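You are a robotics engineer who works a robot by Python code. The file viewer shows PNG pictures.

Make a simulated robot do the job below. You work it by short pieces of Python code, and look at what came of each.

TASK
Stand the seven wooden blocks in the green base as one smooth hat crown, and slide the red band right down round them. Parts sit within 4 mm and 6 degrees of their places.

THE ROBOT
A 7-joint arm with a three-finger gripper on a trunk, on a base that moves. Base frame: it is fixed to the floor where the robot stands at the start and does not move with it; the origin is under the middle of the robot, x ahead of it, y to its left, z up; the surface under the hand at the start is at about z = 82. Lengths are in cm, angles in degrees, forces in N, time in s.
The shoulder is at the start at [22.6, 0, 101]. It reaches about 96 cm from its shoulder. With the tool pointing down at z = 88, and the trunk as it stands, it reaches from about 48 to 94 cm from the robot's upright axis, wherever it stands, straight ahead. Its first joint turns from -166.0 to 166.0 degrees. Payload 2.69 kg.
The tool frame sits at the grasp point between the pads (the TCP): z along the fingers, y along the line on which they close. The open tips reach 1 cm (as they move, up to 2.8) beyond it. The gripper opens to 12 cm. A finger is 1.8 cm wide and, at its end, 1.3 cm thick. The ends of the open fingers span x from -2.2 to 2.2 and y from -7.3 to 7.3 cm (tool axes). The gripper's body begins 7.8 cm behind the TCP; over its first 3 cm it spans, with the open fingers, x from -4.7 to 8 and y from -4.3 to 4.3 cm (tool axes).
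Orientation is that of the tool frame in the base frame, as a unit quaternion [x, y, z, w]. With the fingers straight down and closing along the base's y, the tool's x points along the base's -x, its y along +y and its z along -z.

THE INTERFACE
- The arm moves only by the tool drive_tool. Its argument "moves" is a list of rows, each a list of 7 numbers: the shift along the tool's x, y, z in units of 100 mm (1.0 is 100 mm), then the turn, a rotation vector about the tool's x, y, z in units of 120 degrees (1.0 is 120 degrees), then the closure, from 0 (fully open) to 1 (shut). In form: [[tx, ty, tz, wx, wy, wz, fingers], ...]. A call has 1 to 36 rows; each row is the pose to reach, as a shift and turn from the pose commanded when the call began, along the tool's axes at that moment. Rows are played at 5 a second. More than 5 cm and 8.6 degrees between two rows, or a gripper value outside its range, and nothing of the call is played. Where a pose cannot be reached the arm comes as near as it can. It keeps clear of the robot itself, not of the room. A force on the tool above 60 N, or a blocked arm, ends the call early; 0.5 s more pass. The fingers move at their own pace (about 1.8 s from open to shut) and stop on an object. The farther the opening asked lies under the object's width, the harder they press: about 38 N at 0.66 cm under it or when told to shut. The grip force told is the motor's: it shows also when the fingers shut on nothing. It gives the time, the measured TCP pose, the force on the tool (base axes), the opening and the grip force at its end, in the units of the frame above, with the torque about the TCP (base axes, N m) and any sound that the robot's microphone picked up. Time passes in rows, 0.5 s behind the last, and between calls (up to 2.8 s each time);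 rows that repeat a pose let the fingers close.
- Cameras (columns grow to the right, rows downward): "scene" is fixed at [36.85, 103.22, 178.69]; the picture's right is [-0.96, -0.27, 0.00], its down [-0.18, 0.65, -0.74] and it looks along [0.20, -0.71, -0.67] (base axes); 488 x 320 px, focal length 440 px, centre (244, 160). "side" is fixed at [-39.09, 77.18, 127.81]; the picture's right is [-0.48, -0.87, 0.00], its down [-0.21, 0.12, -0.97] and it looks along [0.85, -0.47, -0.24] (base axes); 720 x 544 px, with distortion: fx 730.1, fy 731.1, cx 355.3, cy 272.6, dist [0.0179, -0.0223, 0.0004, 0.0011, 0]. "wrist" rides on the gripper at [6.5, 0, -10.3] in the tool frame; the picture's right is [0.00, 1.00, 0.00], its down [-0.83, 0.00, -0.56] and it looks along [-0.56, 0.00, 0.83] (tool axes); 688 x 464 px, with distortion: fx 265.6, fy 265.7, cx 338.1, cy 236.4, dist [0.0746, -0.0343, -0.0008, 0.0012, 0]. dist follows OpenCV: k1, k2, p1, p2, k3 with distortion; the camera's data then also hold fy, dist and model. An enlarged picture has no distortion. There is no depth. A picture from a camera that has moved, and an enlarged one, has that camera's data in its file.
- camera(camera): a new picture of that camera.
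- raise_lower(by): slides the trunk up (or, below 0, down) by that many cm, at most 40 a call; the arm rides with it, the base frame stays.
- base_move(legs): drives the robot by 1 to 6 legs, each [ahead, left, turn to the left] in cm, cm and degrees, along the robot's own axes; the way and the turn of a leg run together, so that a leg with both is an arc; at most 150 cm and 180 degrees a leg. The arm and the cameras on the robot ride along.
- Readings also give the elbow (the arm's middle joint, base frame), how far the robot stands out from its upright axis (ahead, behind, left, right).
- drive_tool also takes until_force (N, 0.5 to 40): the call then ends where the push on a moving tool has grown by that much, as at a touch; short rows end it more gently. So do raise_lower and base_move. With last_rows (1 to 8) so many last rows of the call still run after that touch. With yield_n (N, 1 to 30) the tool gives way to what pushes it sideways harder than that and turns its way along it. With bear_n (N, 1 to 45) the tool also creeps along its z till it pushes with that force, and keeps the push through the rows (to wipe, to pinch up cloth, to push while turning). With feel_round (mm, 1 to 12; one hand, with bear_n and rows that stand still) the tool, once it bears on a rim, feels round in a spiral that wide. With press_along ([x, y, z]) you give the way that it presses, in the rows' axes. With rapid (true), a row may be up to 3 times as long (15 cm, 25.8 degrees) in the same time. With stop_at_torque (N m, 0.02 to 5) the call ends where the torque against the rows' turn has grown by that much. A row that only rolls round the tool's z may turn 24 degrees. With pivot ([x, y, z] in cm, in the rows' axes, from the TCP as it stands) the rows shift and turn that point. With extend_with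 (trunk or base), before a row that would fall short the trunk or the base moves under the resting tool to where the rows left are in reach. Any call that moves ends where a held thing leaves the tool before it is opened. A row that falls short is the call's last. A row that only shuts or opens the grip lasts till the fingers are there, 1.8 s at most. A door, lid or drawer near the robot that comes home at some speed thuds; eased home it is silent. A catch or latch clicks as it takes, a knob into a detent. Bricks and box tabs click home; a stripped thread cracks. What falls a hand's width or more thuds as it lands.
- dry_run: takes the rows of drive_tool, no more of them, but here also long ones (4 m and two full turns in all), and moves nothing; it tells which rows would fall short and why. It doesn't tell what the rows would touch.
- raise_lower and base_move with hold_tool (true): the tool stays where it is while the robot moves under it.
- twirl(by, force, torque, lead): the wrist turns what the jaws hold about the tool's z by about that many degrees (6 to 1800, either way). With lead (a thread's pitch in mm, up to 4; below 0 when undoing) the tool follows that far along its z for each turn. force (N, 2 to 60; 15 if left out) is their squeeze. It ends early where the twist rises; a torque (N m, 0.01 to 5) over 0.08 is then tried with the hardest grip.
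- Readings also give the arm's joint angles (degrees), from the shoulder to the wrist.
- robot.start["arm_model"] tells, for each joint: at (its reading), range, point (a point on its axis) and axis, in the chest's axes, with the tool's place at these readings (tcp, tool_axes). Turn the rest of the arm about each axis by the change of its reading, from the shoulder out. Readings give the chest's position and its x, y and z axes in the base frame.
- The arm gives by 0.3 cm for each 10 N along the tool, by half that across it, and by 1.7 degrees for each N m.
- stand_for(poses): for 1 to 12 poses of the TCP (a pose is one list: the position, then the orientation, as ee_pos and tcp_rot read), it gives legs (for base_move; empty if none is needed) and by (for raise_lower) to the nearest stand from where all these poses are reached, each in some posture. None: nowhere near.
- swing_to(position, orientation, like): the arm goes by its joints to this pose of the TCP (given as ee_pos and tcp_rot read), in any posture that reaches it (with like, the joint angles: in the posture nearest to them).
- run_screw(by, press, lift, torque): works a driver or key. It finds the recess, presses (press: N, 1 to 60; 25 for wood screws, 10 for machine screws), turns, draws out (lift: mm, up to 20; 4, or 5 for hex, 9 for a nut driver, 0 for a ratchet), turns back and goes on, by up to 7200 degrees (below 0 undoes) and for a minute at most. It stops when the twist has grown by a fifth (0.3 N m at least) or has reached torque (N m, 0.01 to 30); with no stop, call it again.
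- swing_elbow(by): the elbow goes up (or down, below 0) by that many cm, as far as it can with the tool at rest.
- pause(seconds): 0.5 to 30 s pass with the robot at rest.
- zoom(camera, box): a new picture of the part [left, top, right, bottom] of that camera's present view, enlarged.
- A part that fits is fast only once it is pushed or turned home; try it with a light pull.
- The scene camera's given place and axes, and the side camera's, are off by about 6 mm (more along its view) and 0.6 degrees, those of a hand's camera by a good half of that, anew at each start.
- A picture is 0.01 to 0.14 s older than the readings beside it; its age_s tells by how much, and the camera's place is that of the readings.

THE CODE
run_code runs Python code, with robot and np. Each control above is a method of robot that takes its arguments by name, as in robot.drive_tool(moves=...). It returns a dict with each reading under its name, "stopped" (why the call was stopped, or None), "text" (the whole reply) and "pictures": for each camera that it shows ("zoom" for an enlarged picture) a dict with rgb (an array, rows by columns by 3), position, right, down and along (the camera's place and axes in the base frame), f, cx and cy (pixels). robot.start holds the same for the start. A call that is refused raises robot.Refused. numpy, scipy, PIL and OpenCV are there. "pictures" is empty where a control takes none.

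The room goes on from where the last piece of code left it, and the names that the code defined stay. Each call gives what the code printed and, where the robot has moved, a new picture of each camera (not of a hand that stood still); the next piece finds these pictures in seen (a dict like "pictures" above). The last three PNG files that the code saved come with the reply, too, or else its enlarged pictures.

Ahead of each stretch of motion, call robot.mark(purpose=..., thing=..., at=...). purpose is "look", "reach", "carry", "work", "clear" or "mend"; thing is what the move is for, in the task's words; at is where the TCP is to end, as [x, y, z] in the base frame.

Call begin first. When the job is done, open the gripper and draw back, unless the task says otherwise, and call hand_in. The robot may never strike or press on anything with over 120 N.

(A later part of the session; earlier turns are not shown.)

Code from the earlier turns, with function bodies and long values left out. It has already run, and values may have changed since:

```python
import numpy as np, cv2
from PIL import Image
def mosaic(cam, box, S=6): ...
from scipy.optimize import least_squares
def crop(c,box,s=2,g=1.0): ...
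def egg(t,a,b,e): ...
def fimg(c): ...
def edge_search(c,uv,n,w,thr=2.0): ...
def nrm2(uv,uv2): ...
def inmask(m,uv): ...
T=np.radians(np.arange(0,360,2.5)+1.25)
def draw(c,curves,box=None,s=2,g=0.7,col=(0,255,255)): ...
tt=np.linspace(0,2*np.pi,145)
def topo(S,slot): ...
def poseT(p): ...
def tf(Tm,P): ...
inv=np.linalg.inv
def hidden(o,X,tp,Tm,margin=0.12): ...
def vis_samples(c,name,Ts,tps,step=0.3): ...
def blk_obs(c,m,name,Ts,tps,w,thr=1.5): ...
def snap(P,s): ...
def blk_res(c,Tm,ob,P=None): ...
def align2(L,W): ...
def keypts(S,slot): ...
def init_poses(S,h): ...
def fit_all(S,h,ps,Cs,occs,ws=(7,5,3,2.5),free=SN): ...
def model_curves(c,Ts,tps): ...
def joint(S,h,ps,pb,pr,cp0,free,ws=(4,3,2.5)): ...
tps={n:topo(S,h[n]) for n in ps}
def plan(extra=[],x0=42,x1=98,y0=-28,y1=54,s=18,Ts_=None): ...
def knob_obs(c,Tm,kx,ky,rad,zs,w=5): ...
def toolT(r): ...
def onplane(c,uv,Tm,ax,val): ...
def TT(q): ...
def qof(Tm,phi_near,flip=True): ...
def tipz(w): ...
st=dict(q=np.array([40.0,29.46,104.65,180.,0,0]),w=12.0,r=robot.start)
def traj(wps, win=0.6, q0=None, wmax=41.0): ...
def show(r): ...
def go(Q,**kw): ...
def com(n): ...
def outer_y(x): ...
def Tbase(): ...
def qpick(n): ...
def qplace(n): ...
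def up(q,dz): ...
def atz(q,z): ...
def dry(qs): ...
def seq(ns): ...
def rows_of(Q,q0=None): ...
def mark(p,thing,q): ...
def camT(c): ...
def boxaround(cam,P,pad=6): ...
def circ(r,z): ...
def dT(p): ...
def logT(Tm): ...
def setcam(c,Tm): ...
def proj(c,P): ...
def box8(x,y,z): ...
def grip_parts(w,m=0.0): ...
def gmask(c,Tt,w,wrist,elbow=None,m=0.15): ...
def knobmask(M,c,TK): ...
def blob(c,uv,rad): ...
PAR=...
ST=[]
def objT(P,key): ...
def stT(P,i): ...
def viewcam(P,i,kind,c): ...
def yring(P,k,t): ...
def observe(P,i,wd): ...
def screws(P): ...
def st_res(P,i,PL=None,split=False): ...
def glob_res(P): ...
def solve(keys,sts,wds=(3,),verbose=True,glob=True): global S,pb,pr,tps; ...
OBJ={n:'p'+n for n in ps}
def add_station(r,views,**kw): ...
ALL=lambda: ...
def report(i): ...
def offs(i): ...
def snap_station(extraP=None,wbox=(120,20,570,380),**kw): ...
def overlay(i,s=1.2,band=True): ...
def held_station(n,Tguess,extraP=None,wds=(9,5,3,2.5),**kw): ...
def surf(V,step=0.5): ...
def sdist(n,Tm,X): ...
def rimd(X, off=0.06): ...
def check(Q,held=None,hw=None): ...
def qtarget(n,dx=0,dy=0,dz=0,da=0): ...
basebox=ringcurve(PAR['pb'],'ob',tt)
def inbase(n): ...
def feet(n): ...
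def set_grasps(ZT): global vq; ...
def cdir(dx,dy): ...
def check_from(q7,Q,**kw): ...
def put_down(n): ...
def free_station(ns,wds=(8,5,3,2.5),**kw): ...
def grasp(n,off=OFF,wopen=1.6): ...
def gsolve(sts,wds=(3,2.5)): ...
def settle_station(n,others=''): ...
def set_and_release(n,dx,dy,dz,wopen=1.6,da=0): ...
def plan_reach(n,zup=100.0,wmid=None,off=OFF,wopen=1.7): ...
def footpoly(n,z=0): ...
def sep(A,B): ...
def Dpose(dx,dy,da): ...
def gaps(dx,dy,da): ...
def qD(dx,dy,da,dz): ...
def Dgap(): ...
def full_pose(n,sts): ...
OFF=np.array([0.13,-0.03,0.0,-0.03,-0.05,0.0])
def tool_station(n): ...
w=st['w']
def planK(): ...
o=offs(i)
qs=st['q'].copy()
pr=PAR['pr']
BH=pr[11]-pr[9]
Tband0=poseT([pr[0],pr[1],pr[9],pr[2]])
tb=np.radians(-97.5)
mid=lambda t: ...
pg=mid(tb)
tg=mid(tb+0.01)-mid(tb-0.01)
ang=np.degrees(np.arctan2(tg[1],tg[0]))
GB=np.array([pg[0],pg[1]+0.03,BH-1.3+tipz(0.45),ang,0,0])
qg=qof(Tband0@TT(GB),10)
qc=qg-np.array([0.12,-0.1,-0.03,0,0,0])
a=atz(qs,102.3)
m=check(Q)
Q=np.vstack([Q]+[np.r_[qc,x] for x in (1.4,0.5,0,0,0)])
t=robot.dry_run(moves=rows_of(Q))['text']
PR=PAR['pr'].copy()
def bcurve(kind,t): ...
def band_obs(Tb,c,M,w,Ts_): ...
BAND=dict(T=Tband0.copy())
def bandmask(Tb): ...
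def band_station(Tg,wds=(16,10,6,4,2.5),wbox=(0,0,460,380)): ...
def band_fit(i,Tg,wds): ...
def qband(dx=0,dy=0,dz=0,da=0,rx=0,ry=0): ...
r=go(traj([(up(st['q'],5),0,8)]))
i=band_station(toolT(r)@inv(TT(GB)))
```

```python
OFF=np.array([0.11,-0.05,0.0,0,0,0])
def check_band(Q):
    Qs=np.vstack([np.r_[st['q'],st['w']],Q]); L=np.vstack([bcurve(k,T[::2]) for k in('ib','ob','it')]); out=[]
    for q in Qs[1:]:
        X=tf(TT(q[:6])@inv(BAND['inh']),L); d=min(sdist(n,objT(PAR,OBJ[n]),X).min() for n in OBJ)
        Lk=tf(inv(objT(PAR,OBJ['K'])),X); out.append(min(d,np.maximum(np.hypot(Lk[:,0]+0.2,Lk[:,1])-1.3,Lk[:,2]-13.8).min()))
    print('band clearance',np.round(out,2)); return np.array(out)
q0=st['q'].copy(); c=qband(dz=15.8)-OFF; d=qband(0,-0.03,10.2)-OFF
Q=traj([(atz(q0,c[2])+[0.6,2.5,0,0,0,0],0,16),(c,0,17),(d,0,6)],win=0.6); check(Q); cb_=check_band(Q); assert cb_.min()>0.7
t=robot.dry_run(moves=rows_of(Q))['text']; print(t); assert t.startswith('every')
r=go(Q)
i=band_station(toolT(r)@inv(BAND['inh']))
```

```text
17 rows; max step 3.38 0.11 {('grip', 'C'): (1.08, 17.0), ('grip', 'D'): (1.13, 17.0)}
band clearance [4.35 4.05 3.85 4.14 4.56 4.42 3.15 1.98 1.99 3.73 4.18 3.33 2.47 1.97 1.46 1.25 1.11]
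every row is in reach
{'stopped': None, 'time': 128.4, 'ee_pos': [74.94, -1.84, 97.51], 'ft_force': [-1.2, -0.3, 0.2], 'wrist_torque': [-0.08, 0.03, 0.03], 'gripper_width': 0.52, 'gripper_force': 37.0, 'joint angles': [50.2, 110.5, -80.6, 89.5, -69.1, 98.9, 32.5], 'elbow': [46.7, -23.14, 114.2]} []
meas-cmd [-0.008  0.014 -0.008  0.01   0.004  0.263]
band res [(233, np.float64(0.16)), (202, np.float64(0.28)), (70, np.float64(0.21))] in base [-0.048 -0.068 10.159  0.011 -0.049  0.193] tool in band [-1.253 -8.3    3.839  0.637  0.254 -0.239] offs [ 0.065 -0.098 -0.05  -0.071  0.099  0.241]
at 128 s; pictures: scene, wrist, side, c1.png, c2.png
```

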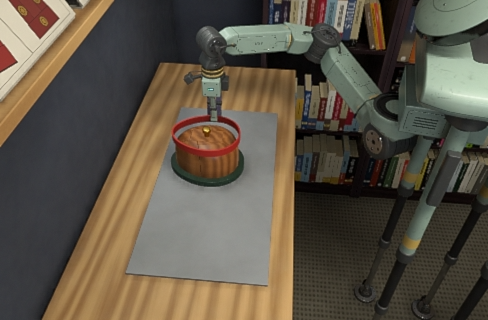

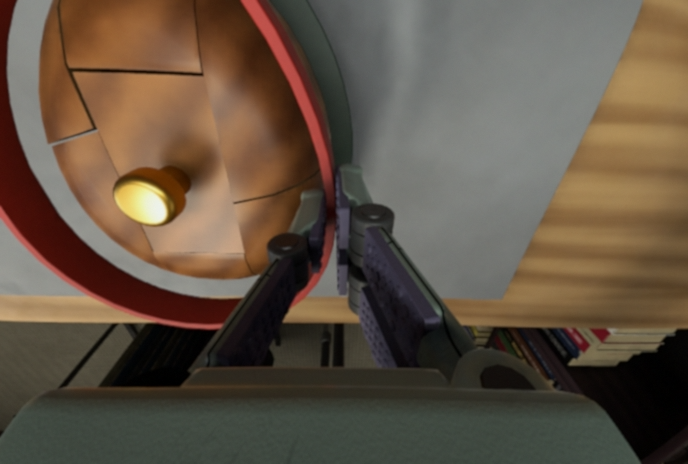

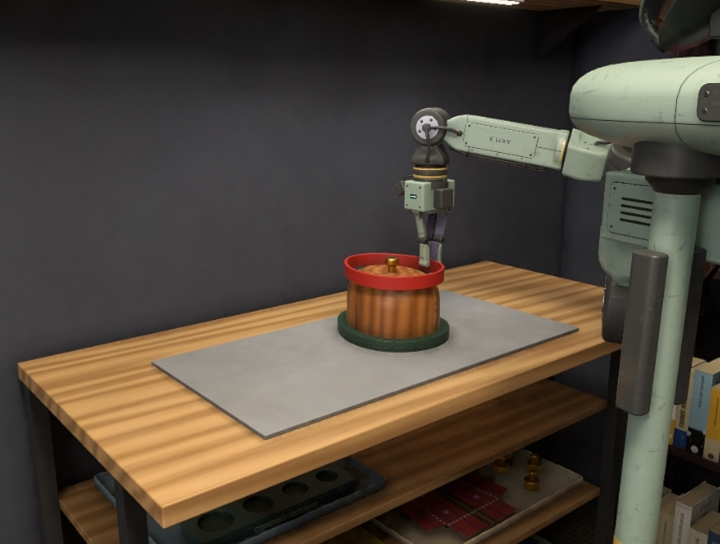

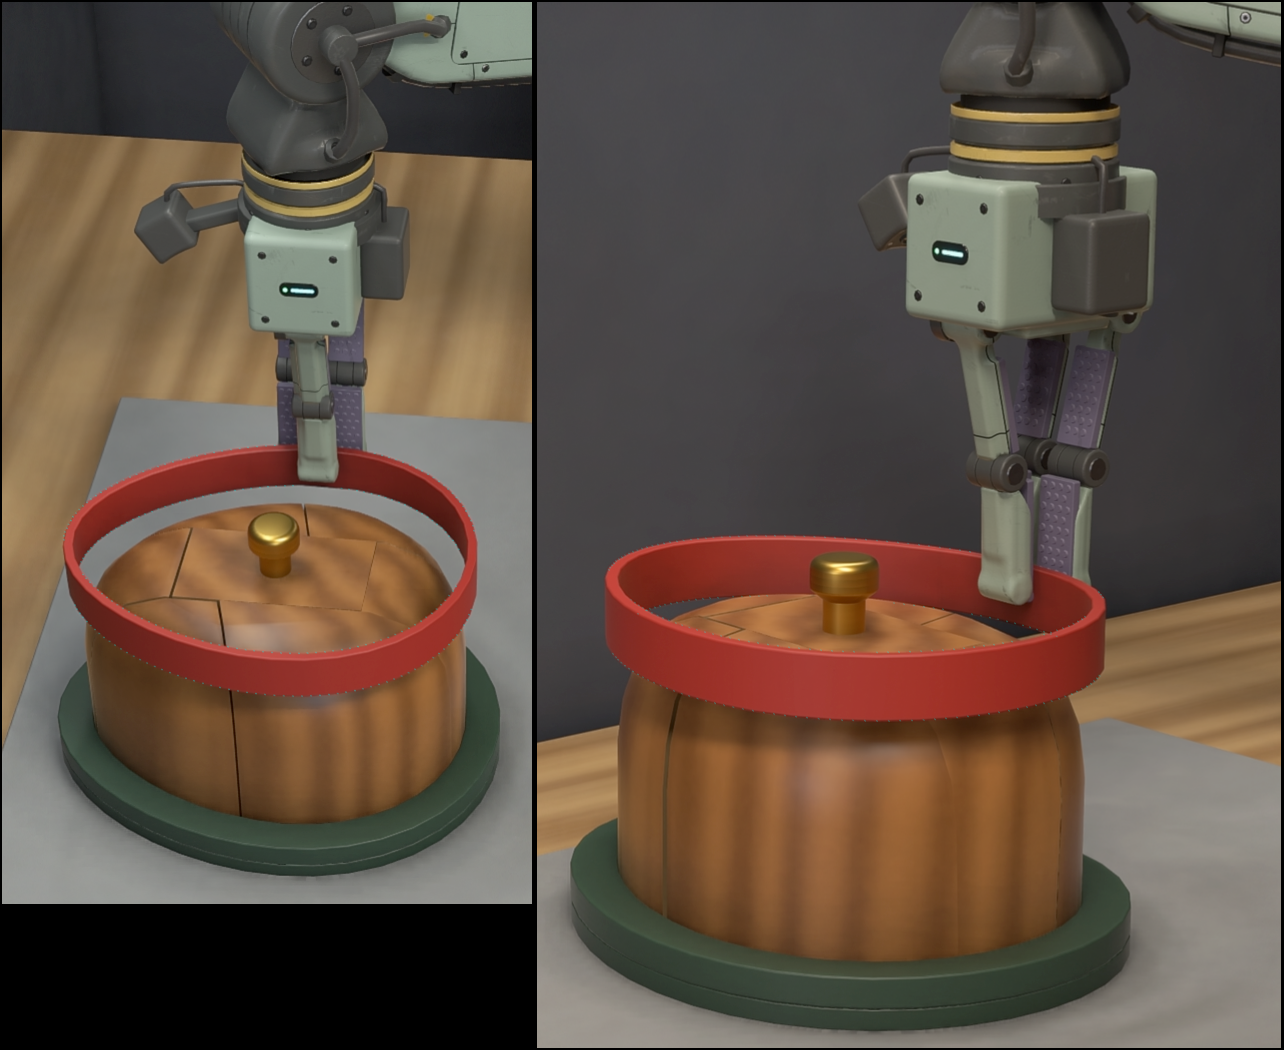

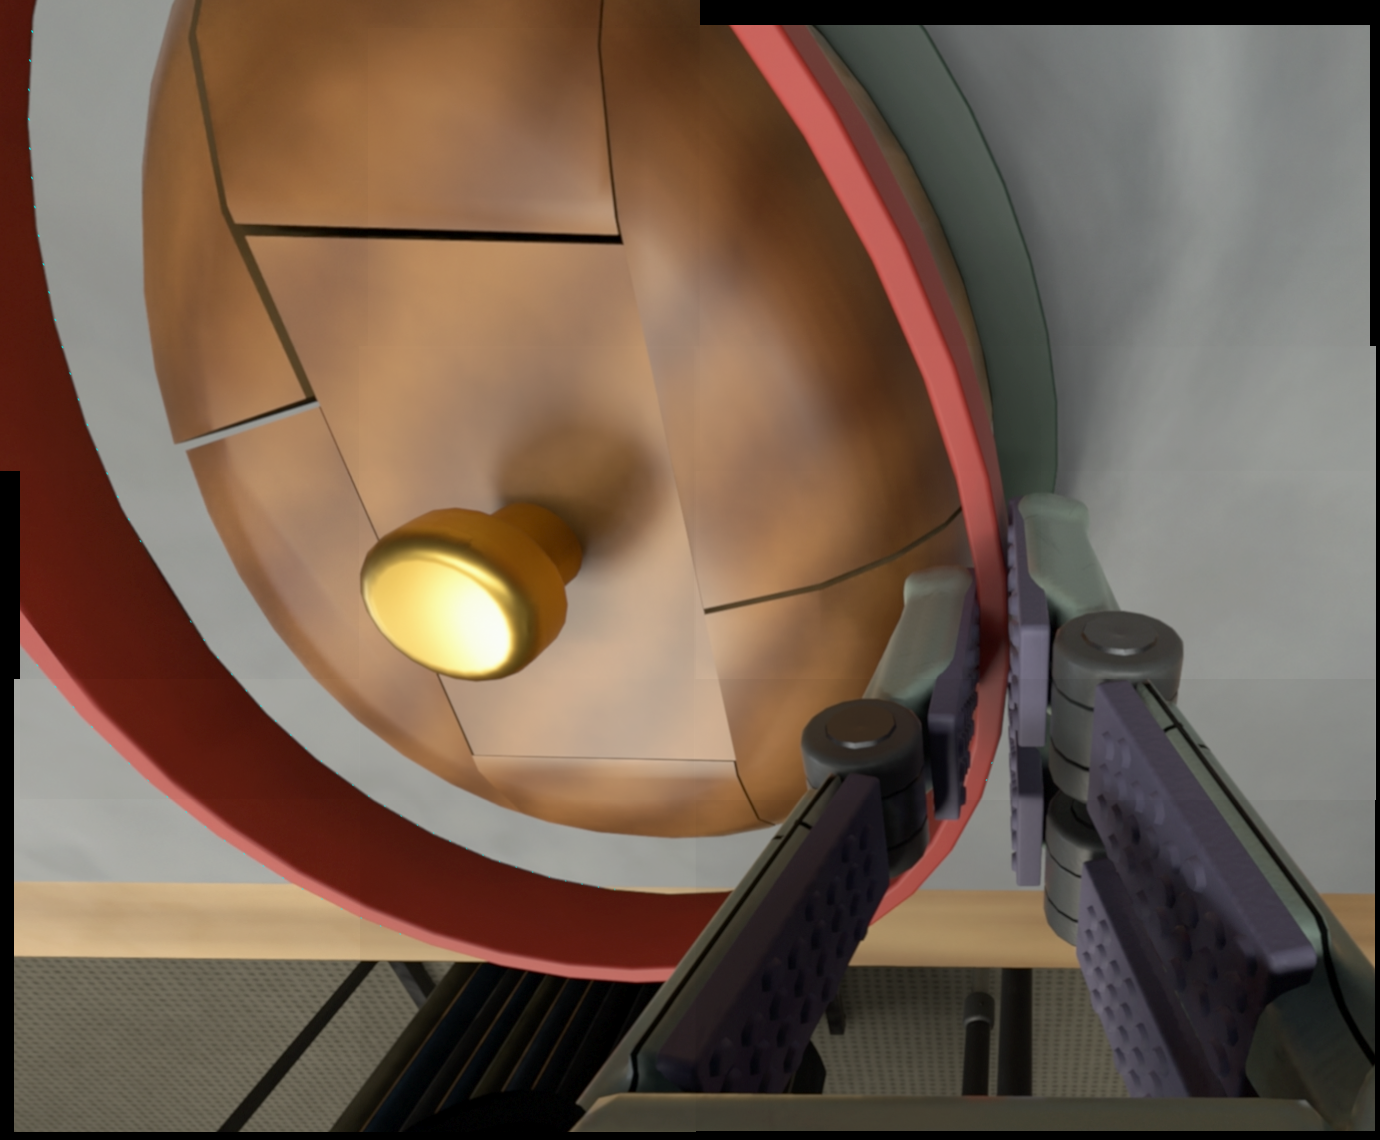

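```python
qt=qband(-0.01,-0.05,9.45,0,0.8,0)-offs(i)
Q=traj([(qt,0,2)],win=0.3); Q=np.vstack([Q,np.r_[qt,0],np.r_[qt,0],np.r_[qt,1.5],np.r_[qt,1.5]]); check(Q+np.r_[offs(i),0]); check_band(Q)
mark('work','red band',qt)
r=go(Q); print(r['text'])
Z1=mosaic('scene',[160,100,260,200]); Z2=mosaic('side',[325,235,465,365],S=6)
Image.fromarray(crop(Z1,(0,0,600,600),1.6,0.8)).save('c1.png'); Image.fromarray(crop(Z2,(0,0,840,780),1.4,0.8)).save('c2.png')
```

```text
8 rows; max step 0.31 0.07 {('grip', 'C'): (-0.05, 7.0), ('grip', 'D'): (-0.05, 7.0)}
band clearance [1.05 0.94 0.82 0.78 0.78 0.78 0.78 0.78]
{'stopped': None, 'time': 130.3, 'ee_pos': [75.07, -1.93, 96.57], 'ft_force': [0.5, -0.4, -0.6], 'wrist_torque': [0.0, -0.05, -0.03], 'gripper_width': 1.52, 'gripper_force': 0.1, 'joint angles': [50.6, 109.6, -80.8, 90.0, -69.5, 97.8, 32.5], 'elbow': [46.66, -24.15, 113.74]} [('mean force', [0.29, 0.2, -0.26])]
meas-cmd [ 0.093 -0.043 -0.111 -0.091  0.068  0.165]
time: 130.3
ee_pos: [75.07, -1.93, 96.57]
tcp_rot: [0.996, 0.088, 0.002, -0.009]
ft_force: [0.5, -0.4, -0.6]
mean force: [0.29, 0.2, -0.26]
wrist_torque: [0.0, -0.05, -0.03]
gripper_width: 1.52
gripper_force: 0.1
joint angles: [50.6, 109.6, -80.8, 90.0, -69.5, 97.8, 32.5]
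elbow: [46.66, -24.15, 113.74]
joints allow a turn about the tool's z of: [140.0, -200.0]
trunk travel left (down, up): [-58.7, 2.6]
robot x, y, heading: [0.24, -0.02, -0.1]
stands out: [83.8, 30.6, 30.6, 31.1]
chest position: [12.68, 0.05, 100.96]
chest axes: [[1.0, 0.0, 0.0], [0.0, 1.0, 0.0], [0.0, 0.0, 1.0]]
at 130 s; pictures: scene, wrist, side, c1.png, c2.png
```

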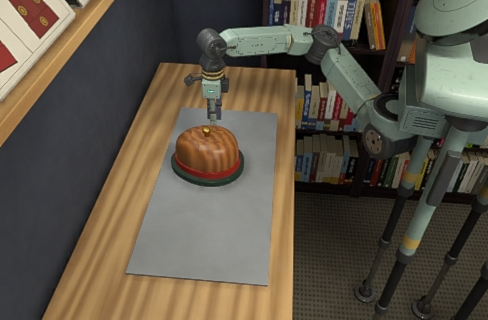

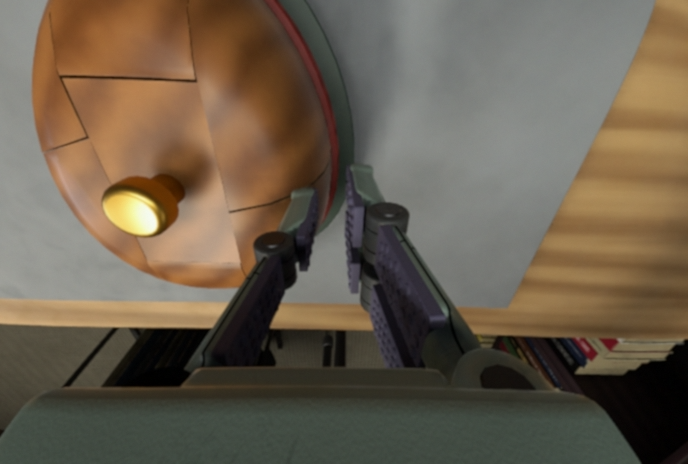

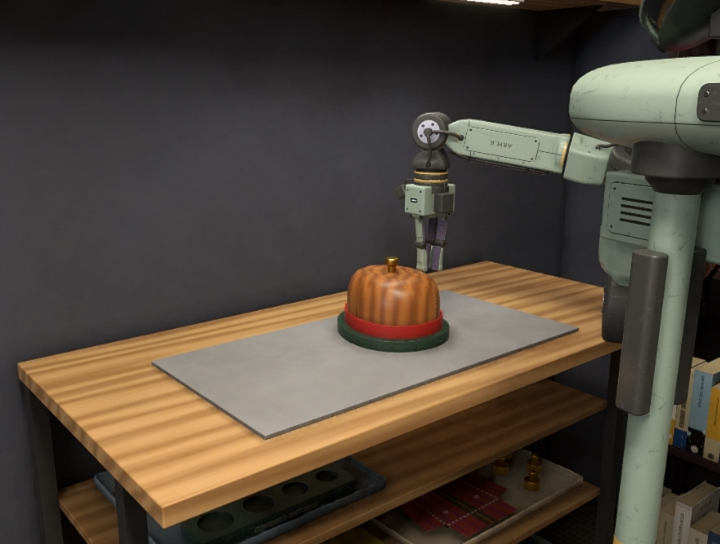

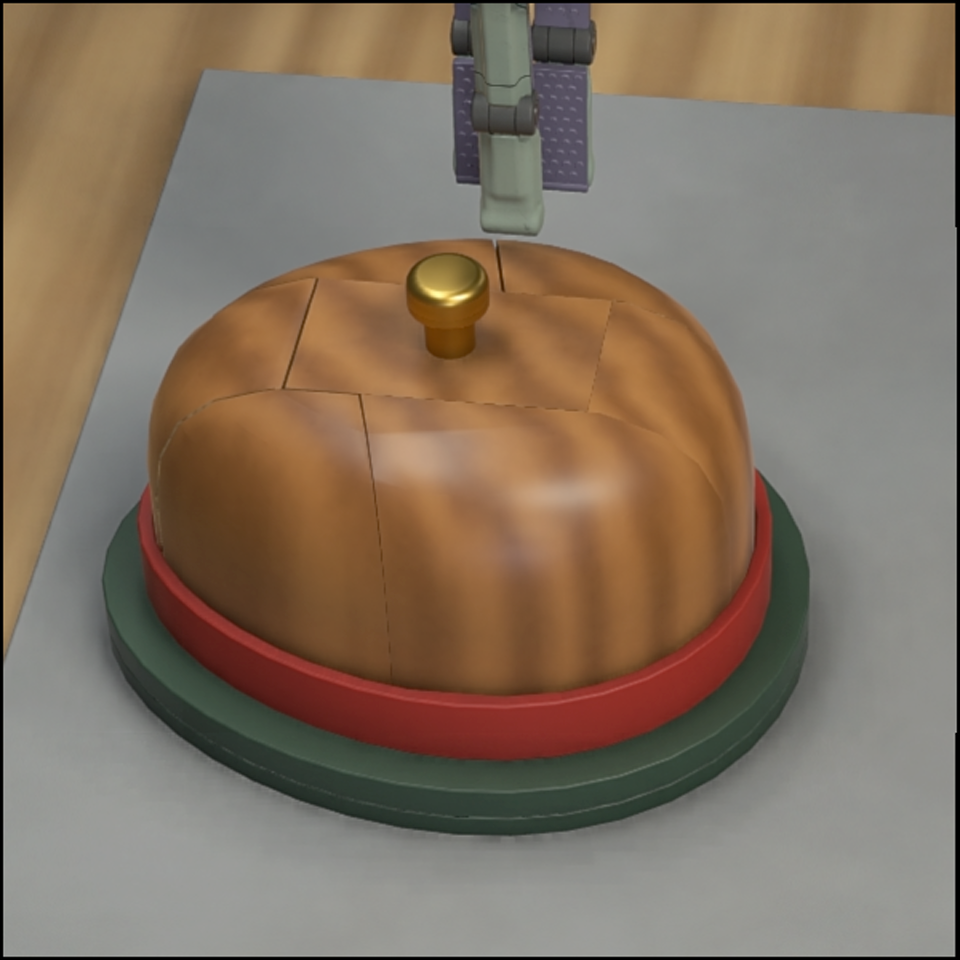

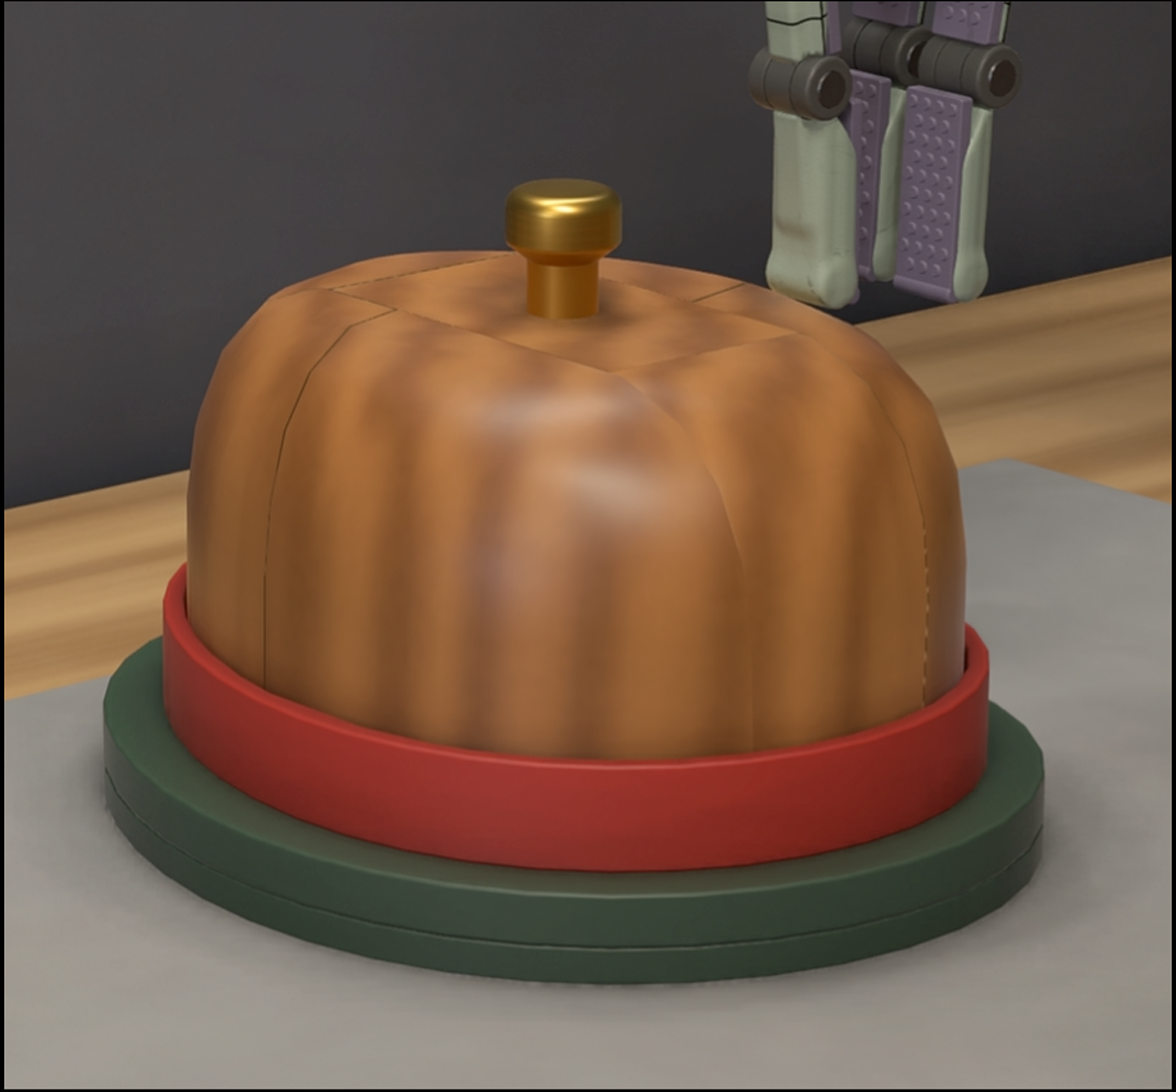

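```python
i=band_station(Tbase()@poseT([0,0,1.17,0]),wds=(8,5,3,2.5))
X=tf(BAND['T'],bcurve('ob',tt)); print('band foot above rim',(X[:,2]-PAR['pb'][11]).min().round(3),(X[:,2]-PAR['pb'][11]).max().round(3))
report(i)
cs=[viewcam(PAR,i,k,c) for k,c in ST[i]['views'][:2]]
o=[knob_obs(c,Tbase(),-0.204,0,1.29,np.linspace(12.9,13.3,4),7) for c in cs]
print('knob off',np.linalg.solve([a[0] for a in o],[a[1] for a in o]))
Tn={n:Tbase() for n in OBJ}
ims=[draw(c,model_curves(c,Tn,tps),s=1.2,g=0.8) for c in cs]
Hh=max(a.shape[0] for a in ims); Image.fromarray(np.hstack([np.pad(a,((0,Hh-a.shape[0]),(0,0),(0,0))) for a in ims])).save('c1.png')
```

```text
band res [(126, np.float64(0.17)), (127, np.float64(0.63)), (4, np.float64(0.41))] in base [-0.075  0.001  1.235  0.002  0.076  0.043] tool in band [-1.078 -8.4   11.973  0.608  0.972 -0.436] offs [ 0.185 -0.091 -0.025 -0.097  0.119  0.088]
band foot above rim 0.08 0.107
35 [ 0.082  0.062 -0.087  0.036  0.085  0.005] {'sc0C': (30, 0.96), 'sc0D': (38, 0.36), 'sc0E': (10, 0.47), 'sc0F': (52, 1.25), 'sc0K': (9, 0.32), 'sc0A': (30, 1.13), 'sc0B': (12, 0.84), 'sc0pb': (135, 0.22), 'sc0yr': (93, 0.27), 'sc0scr': (32, 0.14), 'sd1C': (9, 1.13), 'sd1D': (37, 0.44), 'sd1E': (14, 0.97), 'sd1F': (19, 0.84), 'sd1K': (15, 0.81), 'sd1A': (13, 0.57), 'sd1pb': (98, 0.19), 'sd1yr': (123, 0.12), 'sd1scr': (32, 0.07), 'w2C': (29, 0.34), 'w2E': (42, 0.66), 'w2K': (30, 0.19), 'w2A': (8, 0.69), 'w2B': (13, 1.15), 'w2pb': (8, 0.5), 'pri': (96, 0.2)}
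knob off [-0.074 -0.108]
at 130 s; pictures: c2.png, c1.png
```

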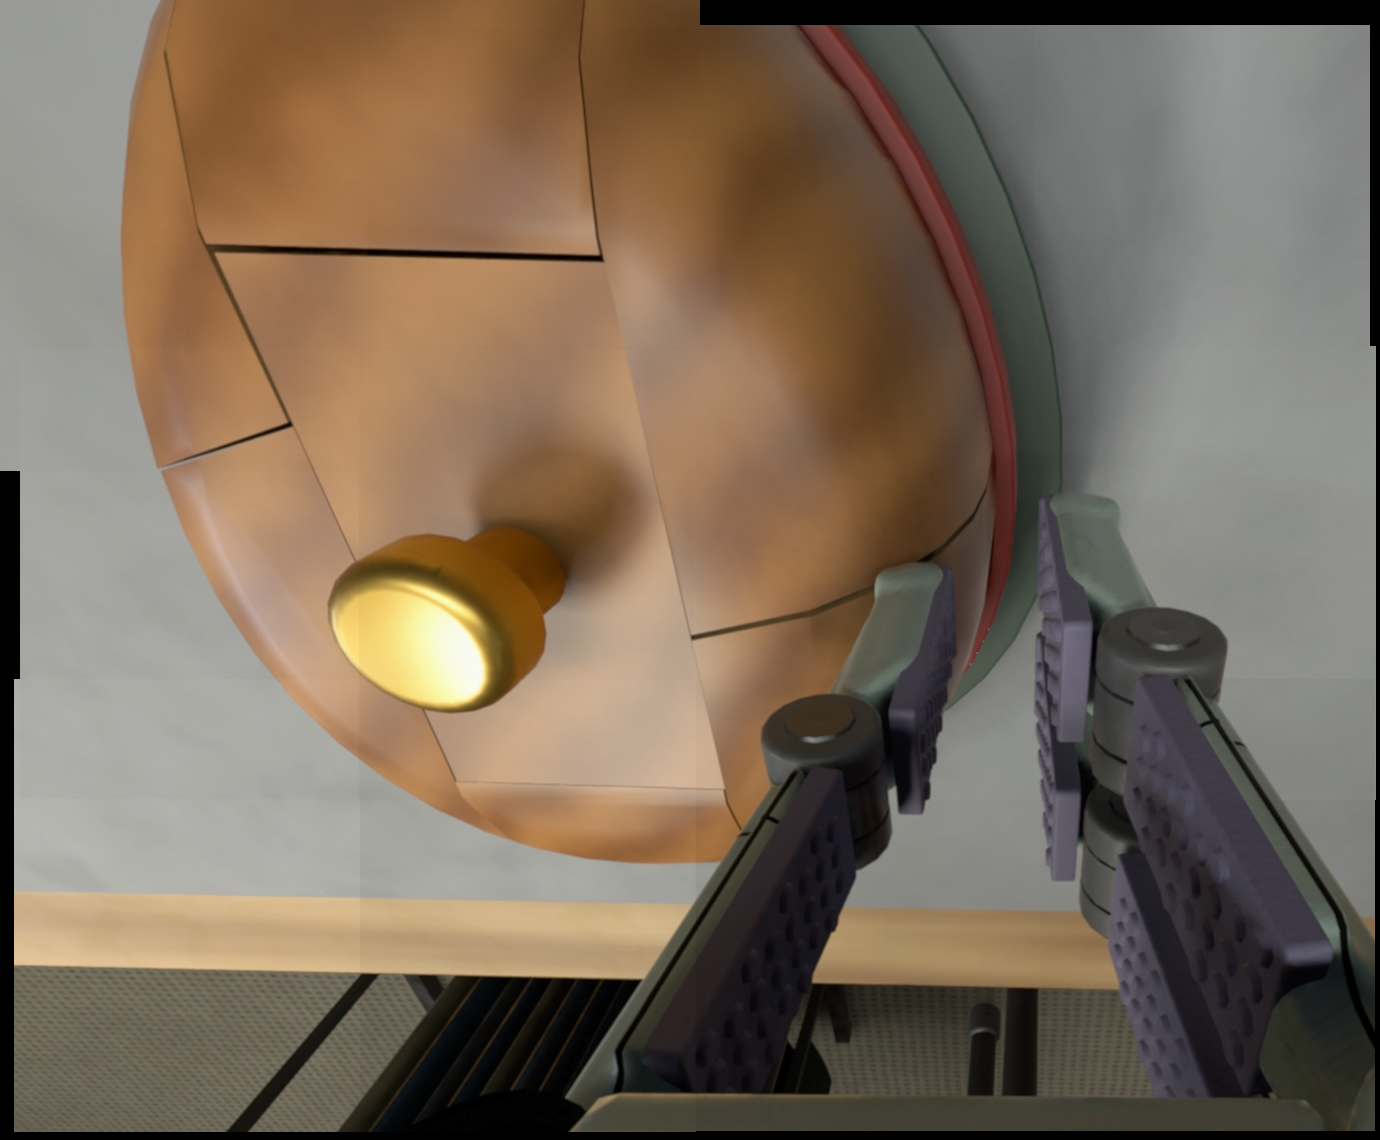

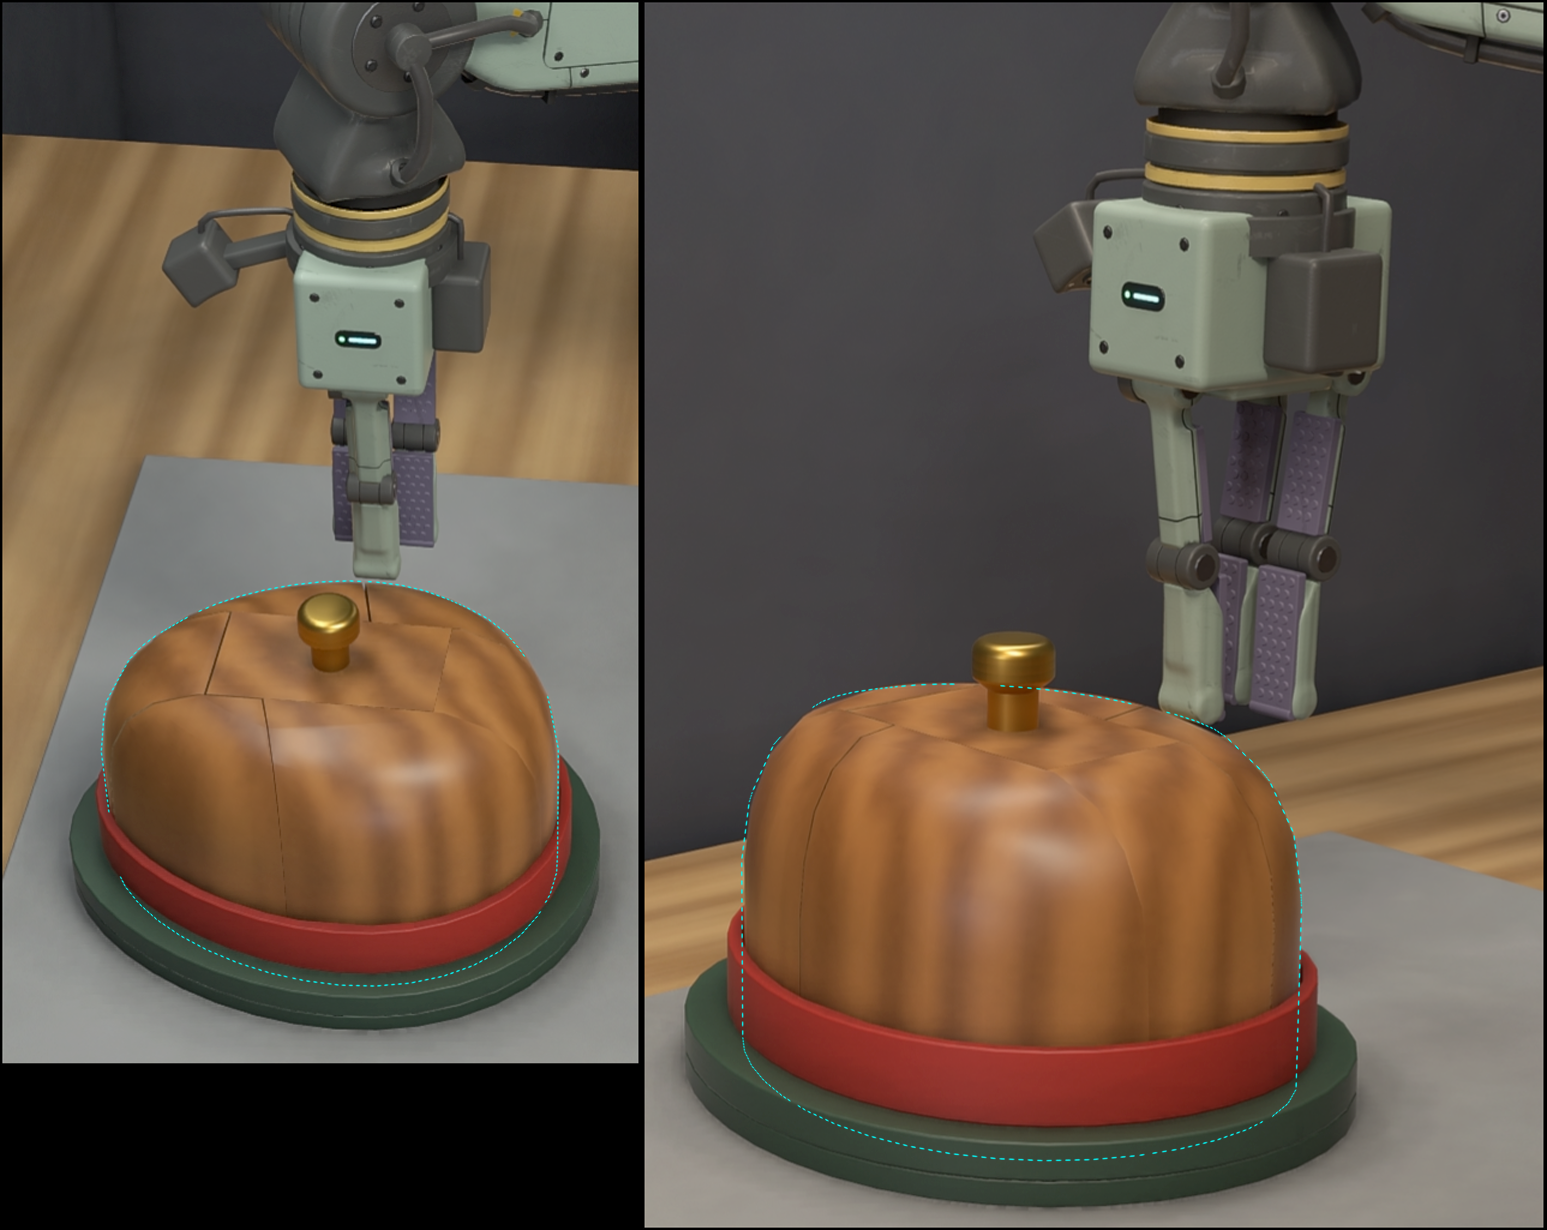

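```python
q0=st['q'].copy(); a=up(q0,4)+[0,-1.5,0,0,0,0]; b=np.array([64,-12,107,q0[3],0,0])
Q=traj([(a,2.5,9),(b,12,16)]); check_from(Q[0],Q[1:])
t=robot.dry_run(moves=rows_of(Q))['text']; print(t); assert t.startswith('every')
mark('clear','red band',b); r=go(Q)
i=band_station(BAND['T'],wds=(5,3,2.5))
```

```text
12 rows; max step 2.04 0.0 {('grip', 'C'): (0.52, 0.5), ('grip', 'D'): (0.52, 0.5)}
every row is in reach
{'stopped': None, 'time': 133.3, 'ee_pos': [63.99, -12.03, 106.97], 'ft_force': [-0.1, 0.5, 0.1], 'wrist_torque': [-0.01, 0.03, 0.02], 'gripper_width': 11.78, 'gripper_force': 0.0, 'joint angles': [72.2, 113.9, -64.5, 98.7, -60.7, 109.2, 26.9], 'elbow': [35.8, -29.83, 117.06]} []
meas-cmd [-0.01  -0.03  -0.03   0.023  0.104  0.124]
band res [(126, np.float64(0.19)), (126, np.float64(0.59)), (29, np.float64(0.33))] in base [-0.071 -0.012  1.227  0.064  0.068  0.057] tool in band [-13.78  -16.562  22.314   0.509   0.007   0.011] offs [ 0.02  -0.154 -0.006 -0.133  0.062  0.08 ]
at 133 s; pictures: scene, wrist, side, c1.png, c2.png
```

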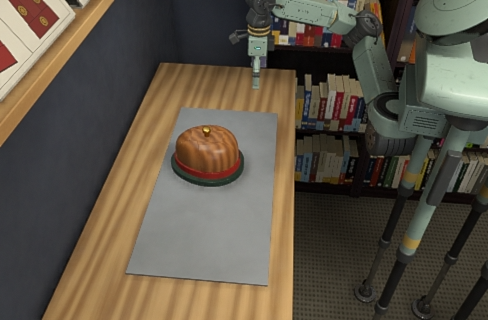

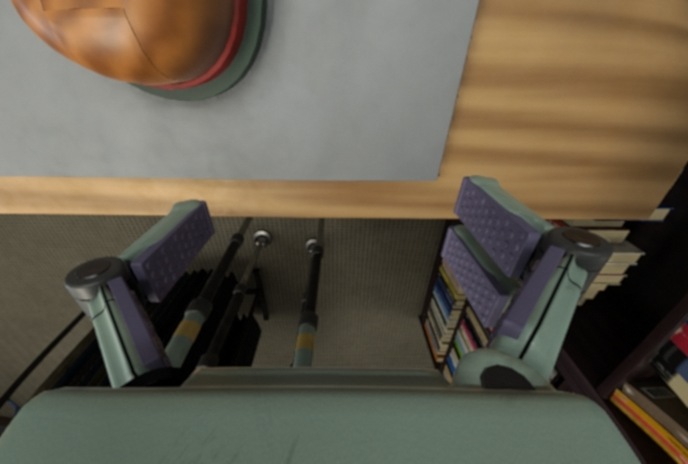

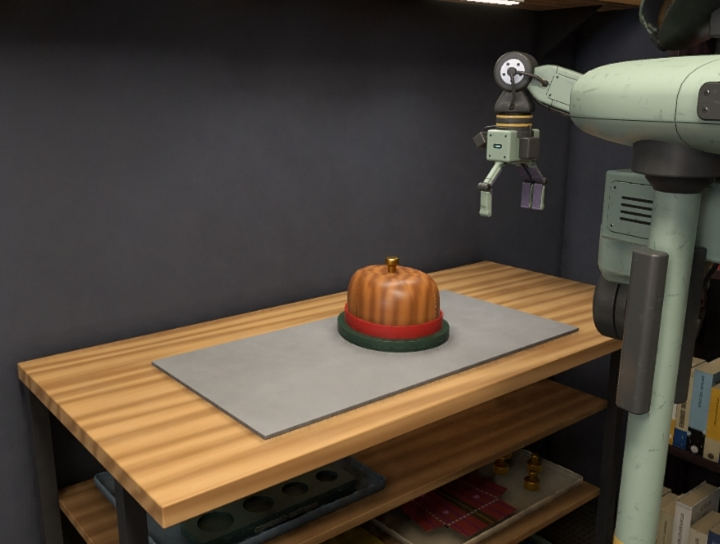

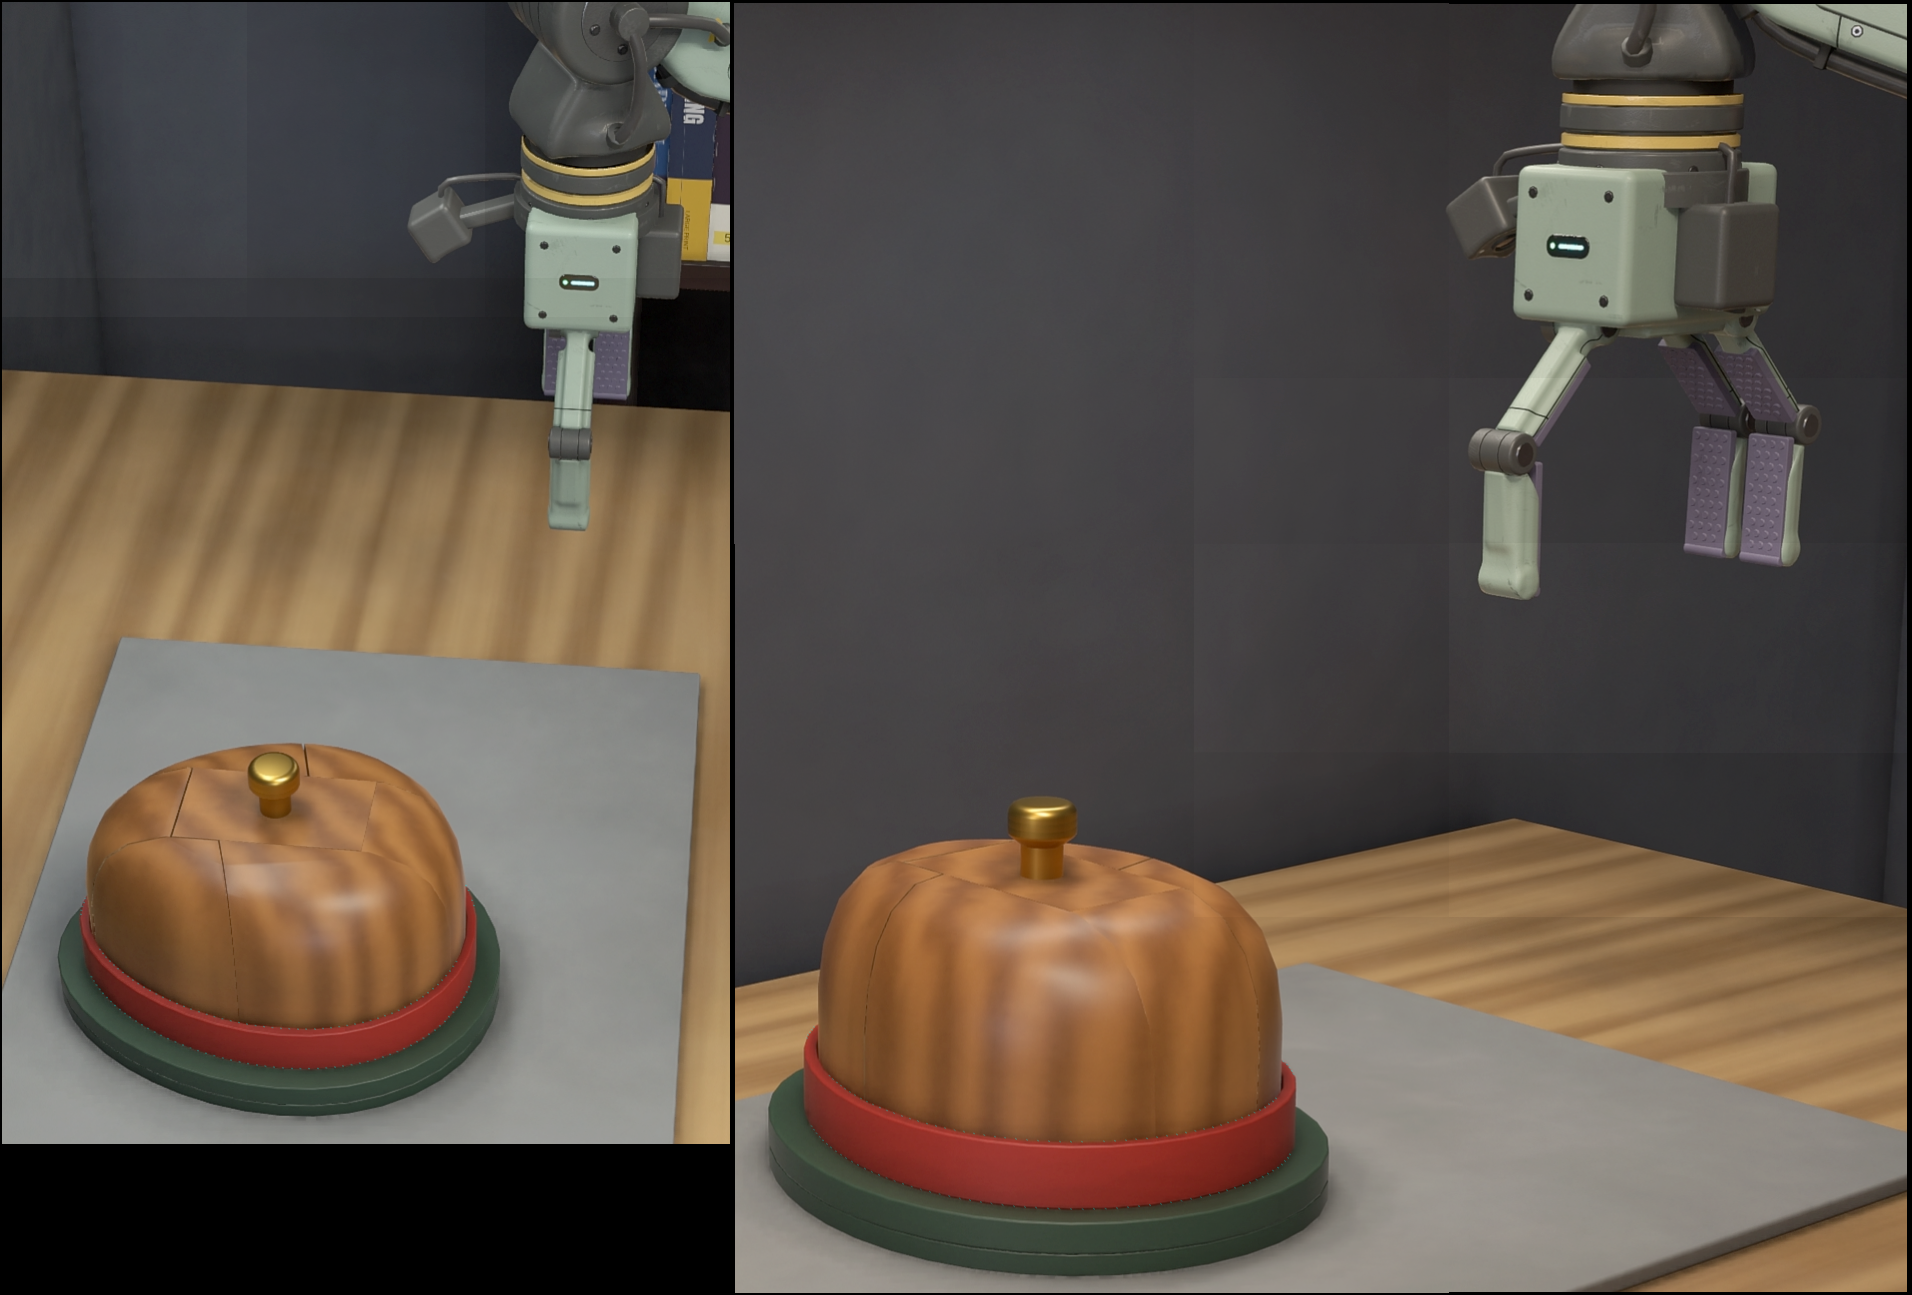

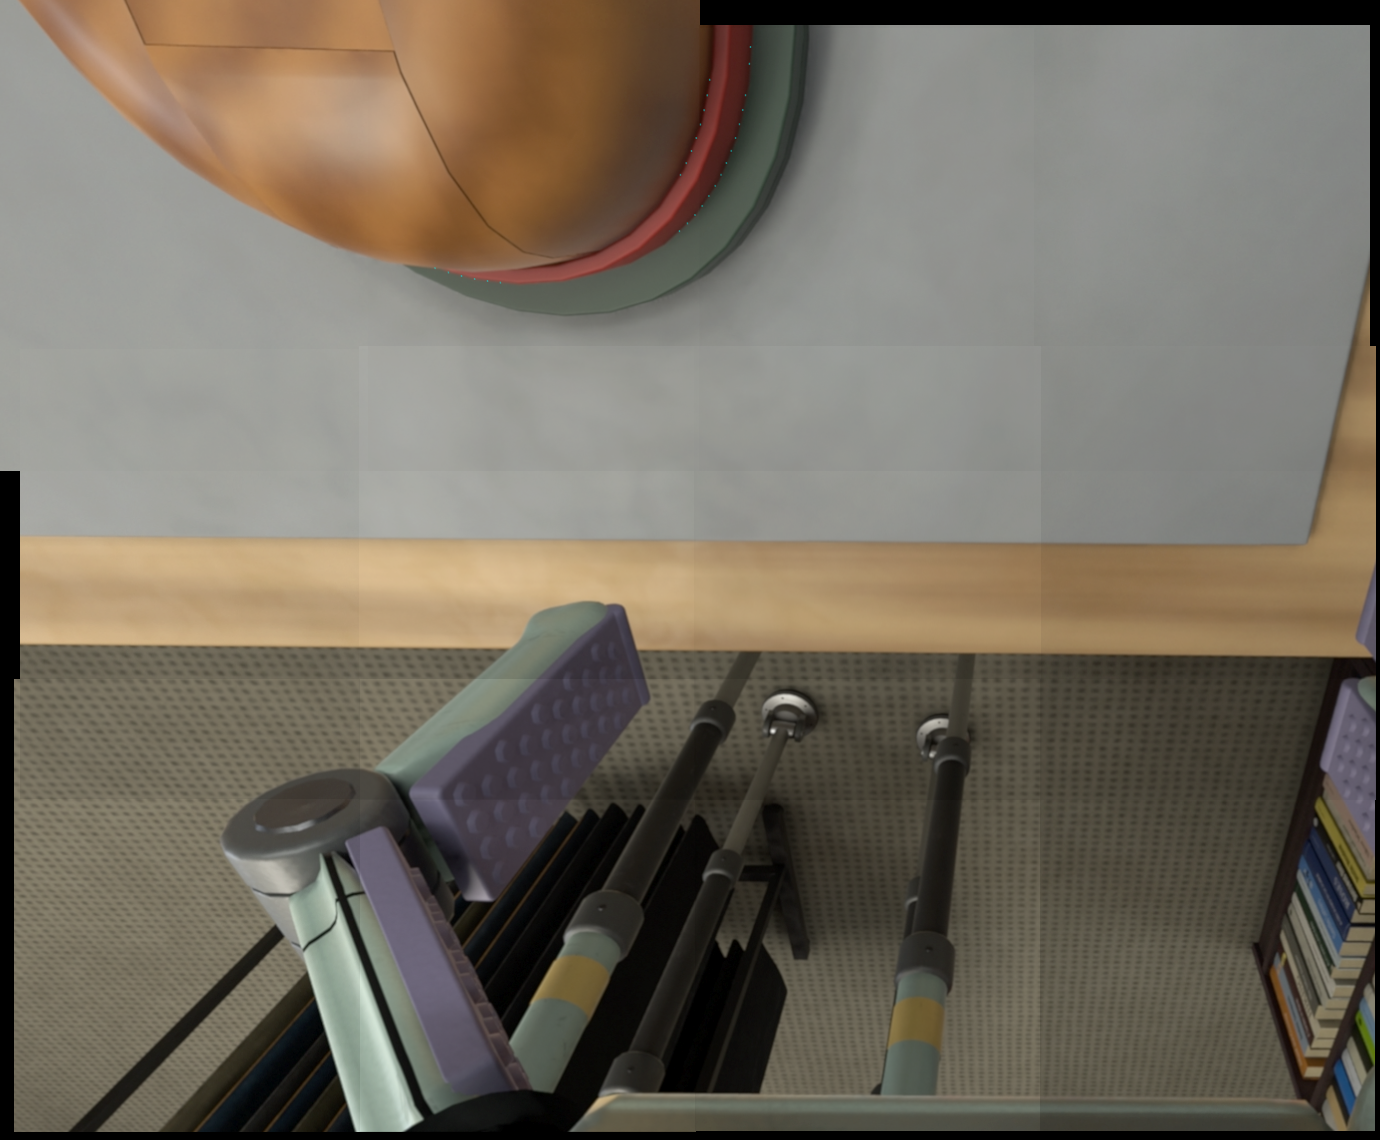

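Request:
hand_in()

```text
Handed in.
```

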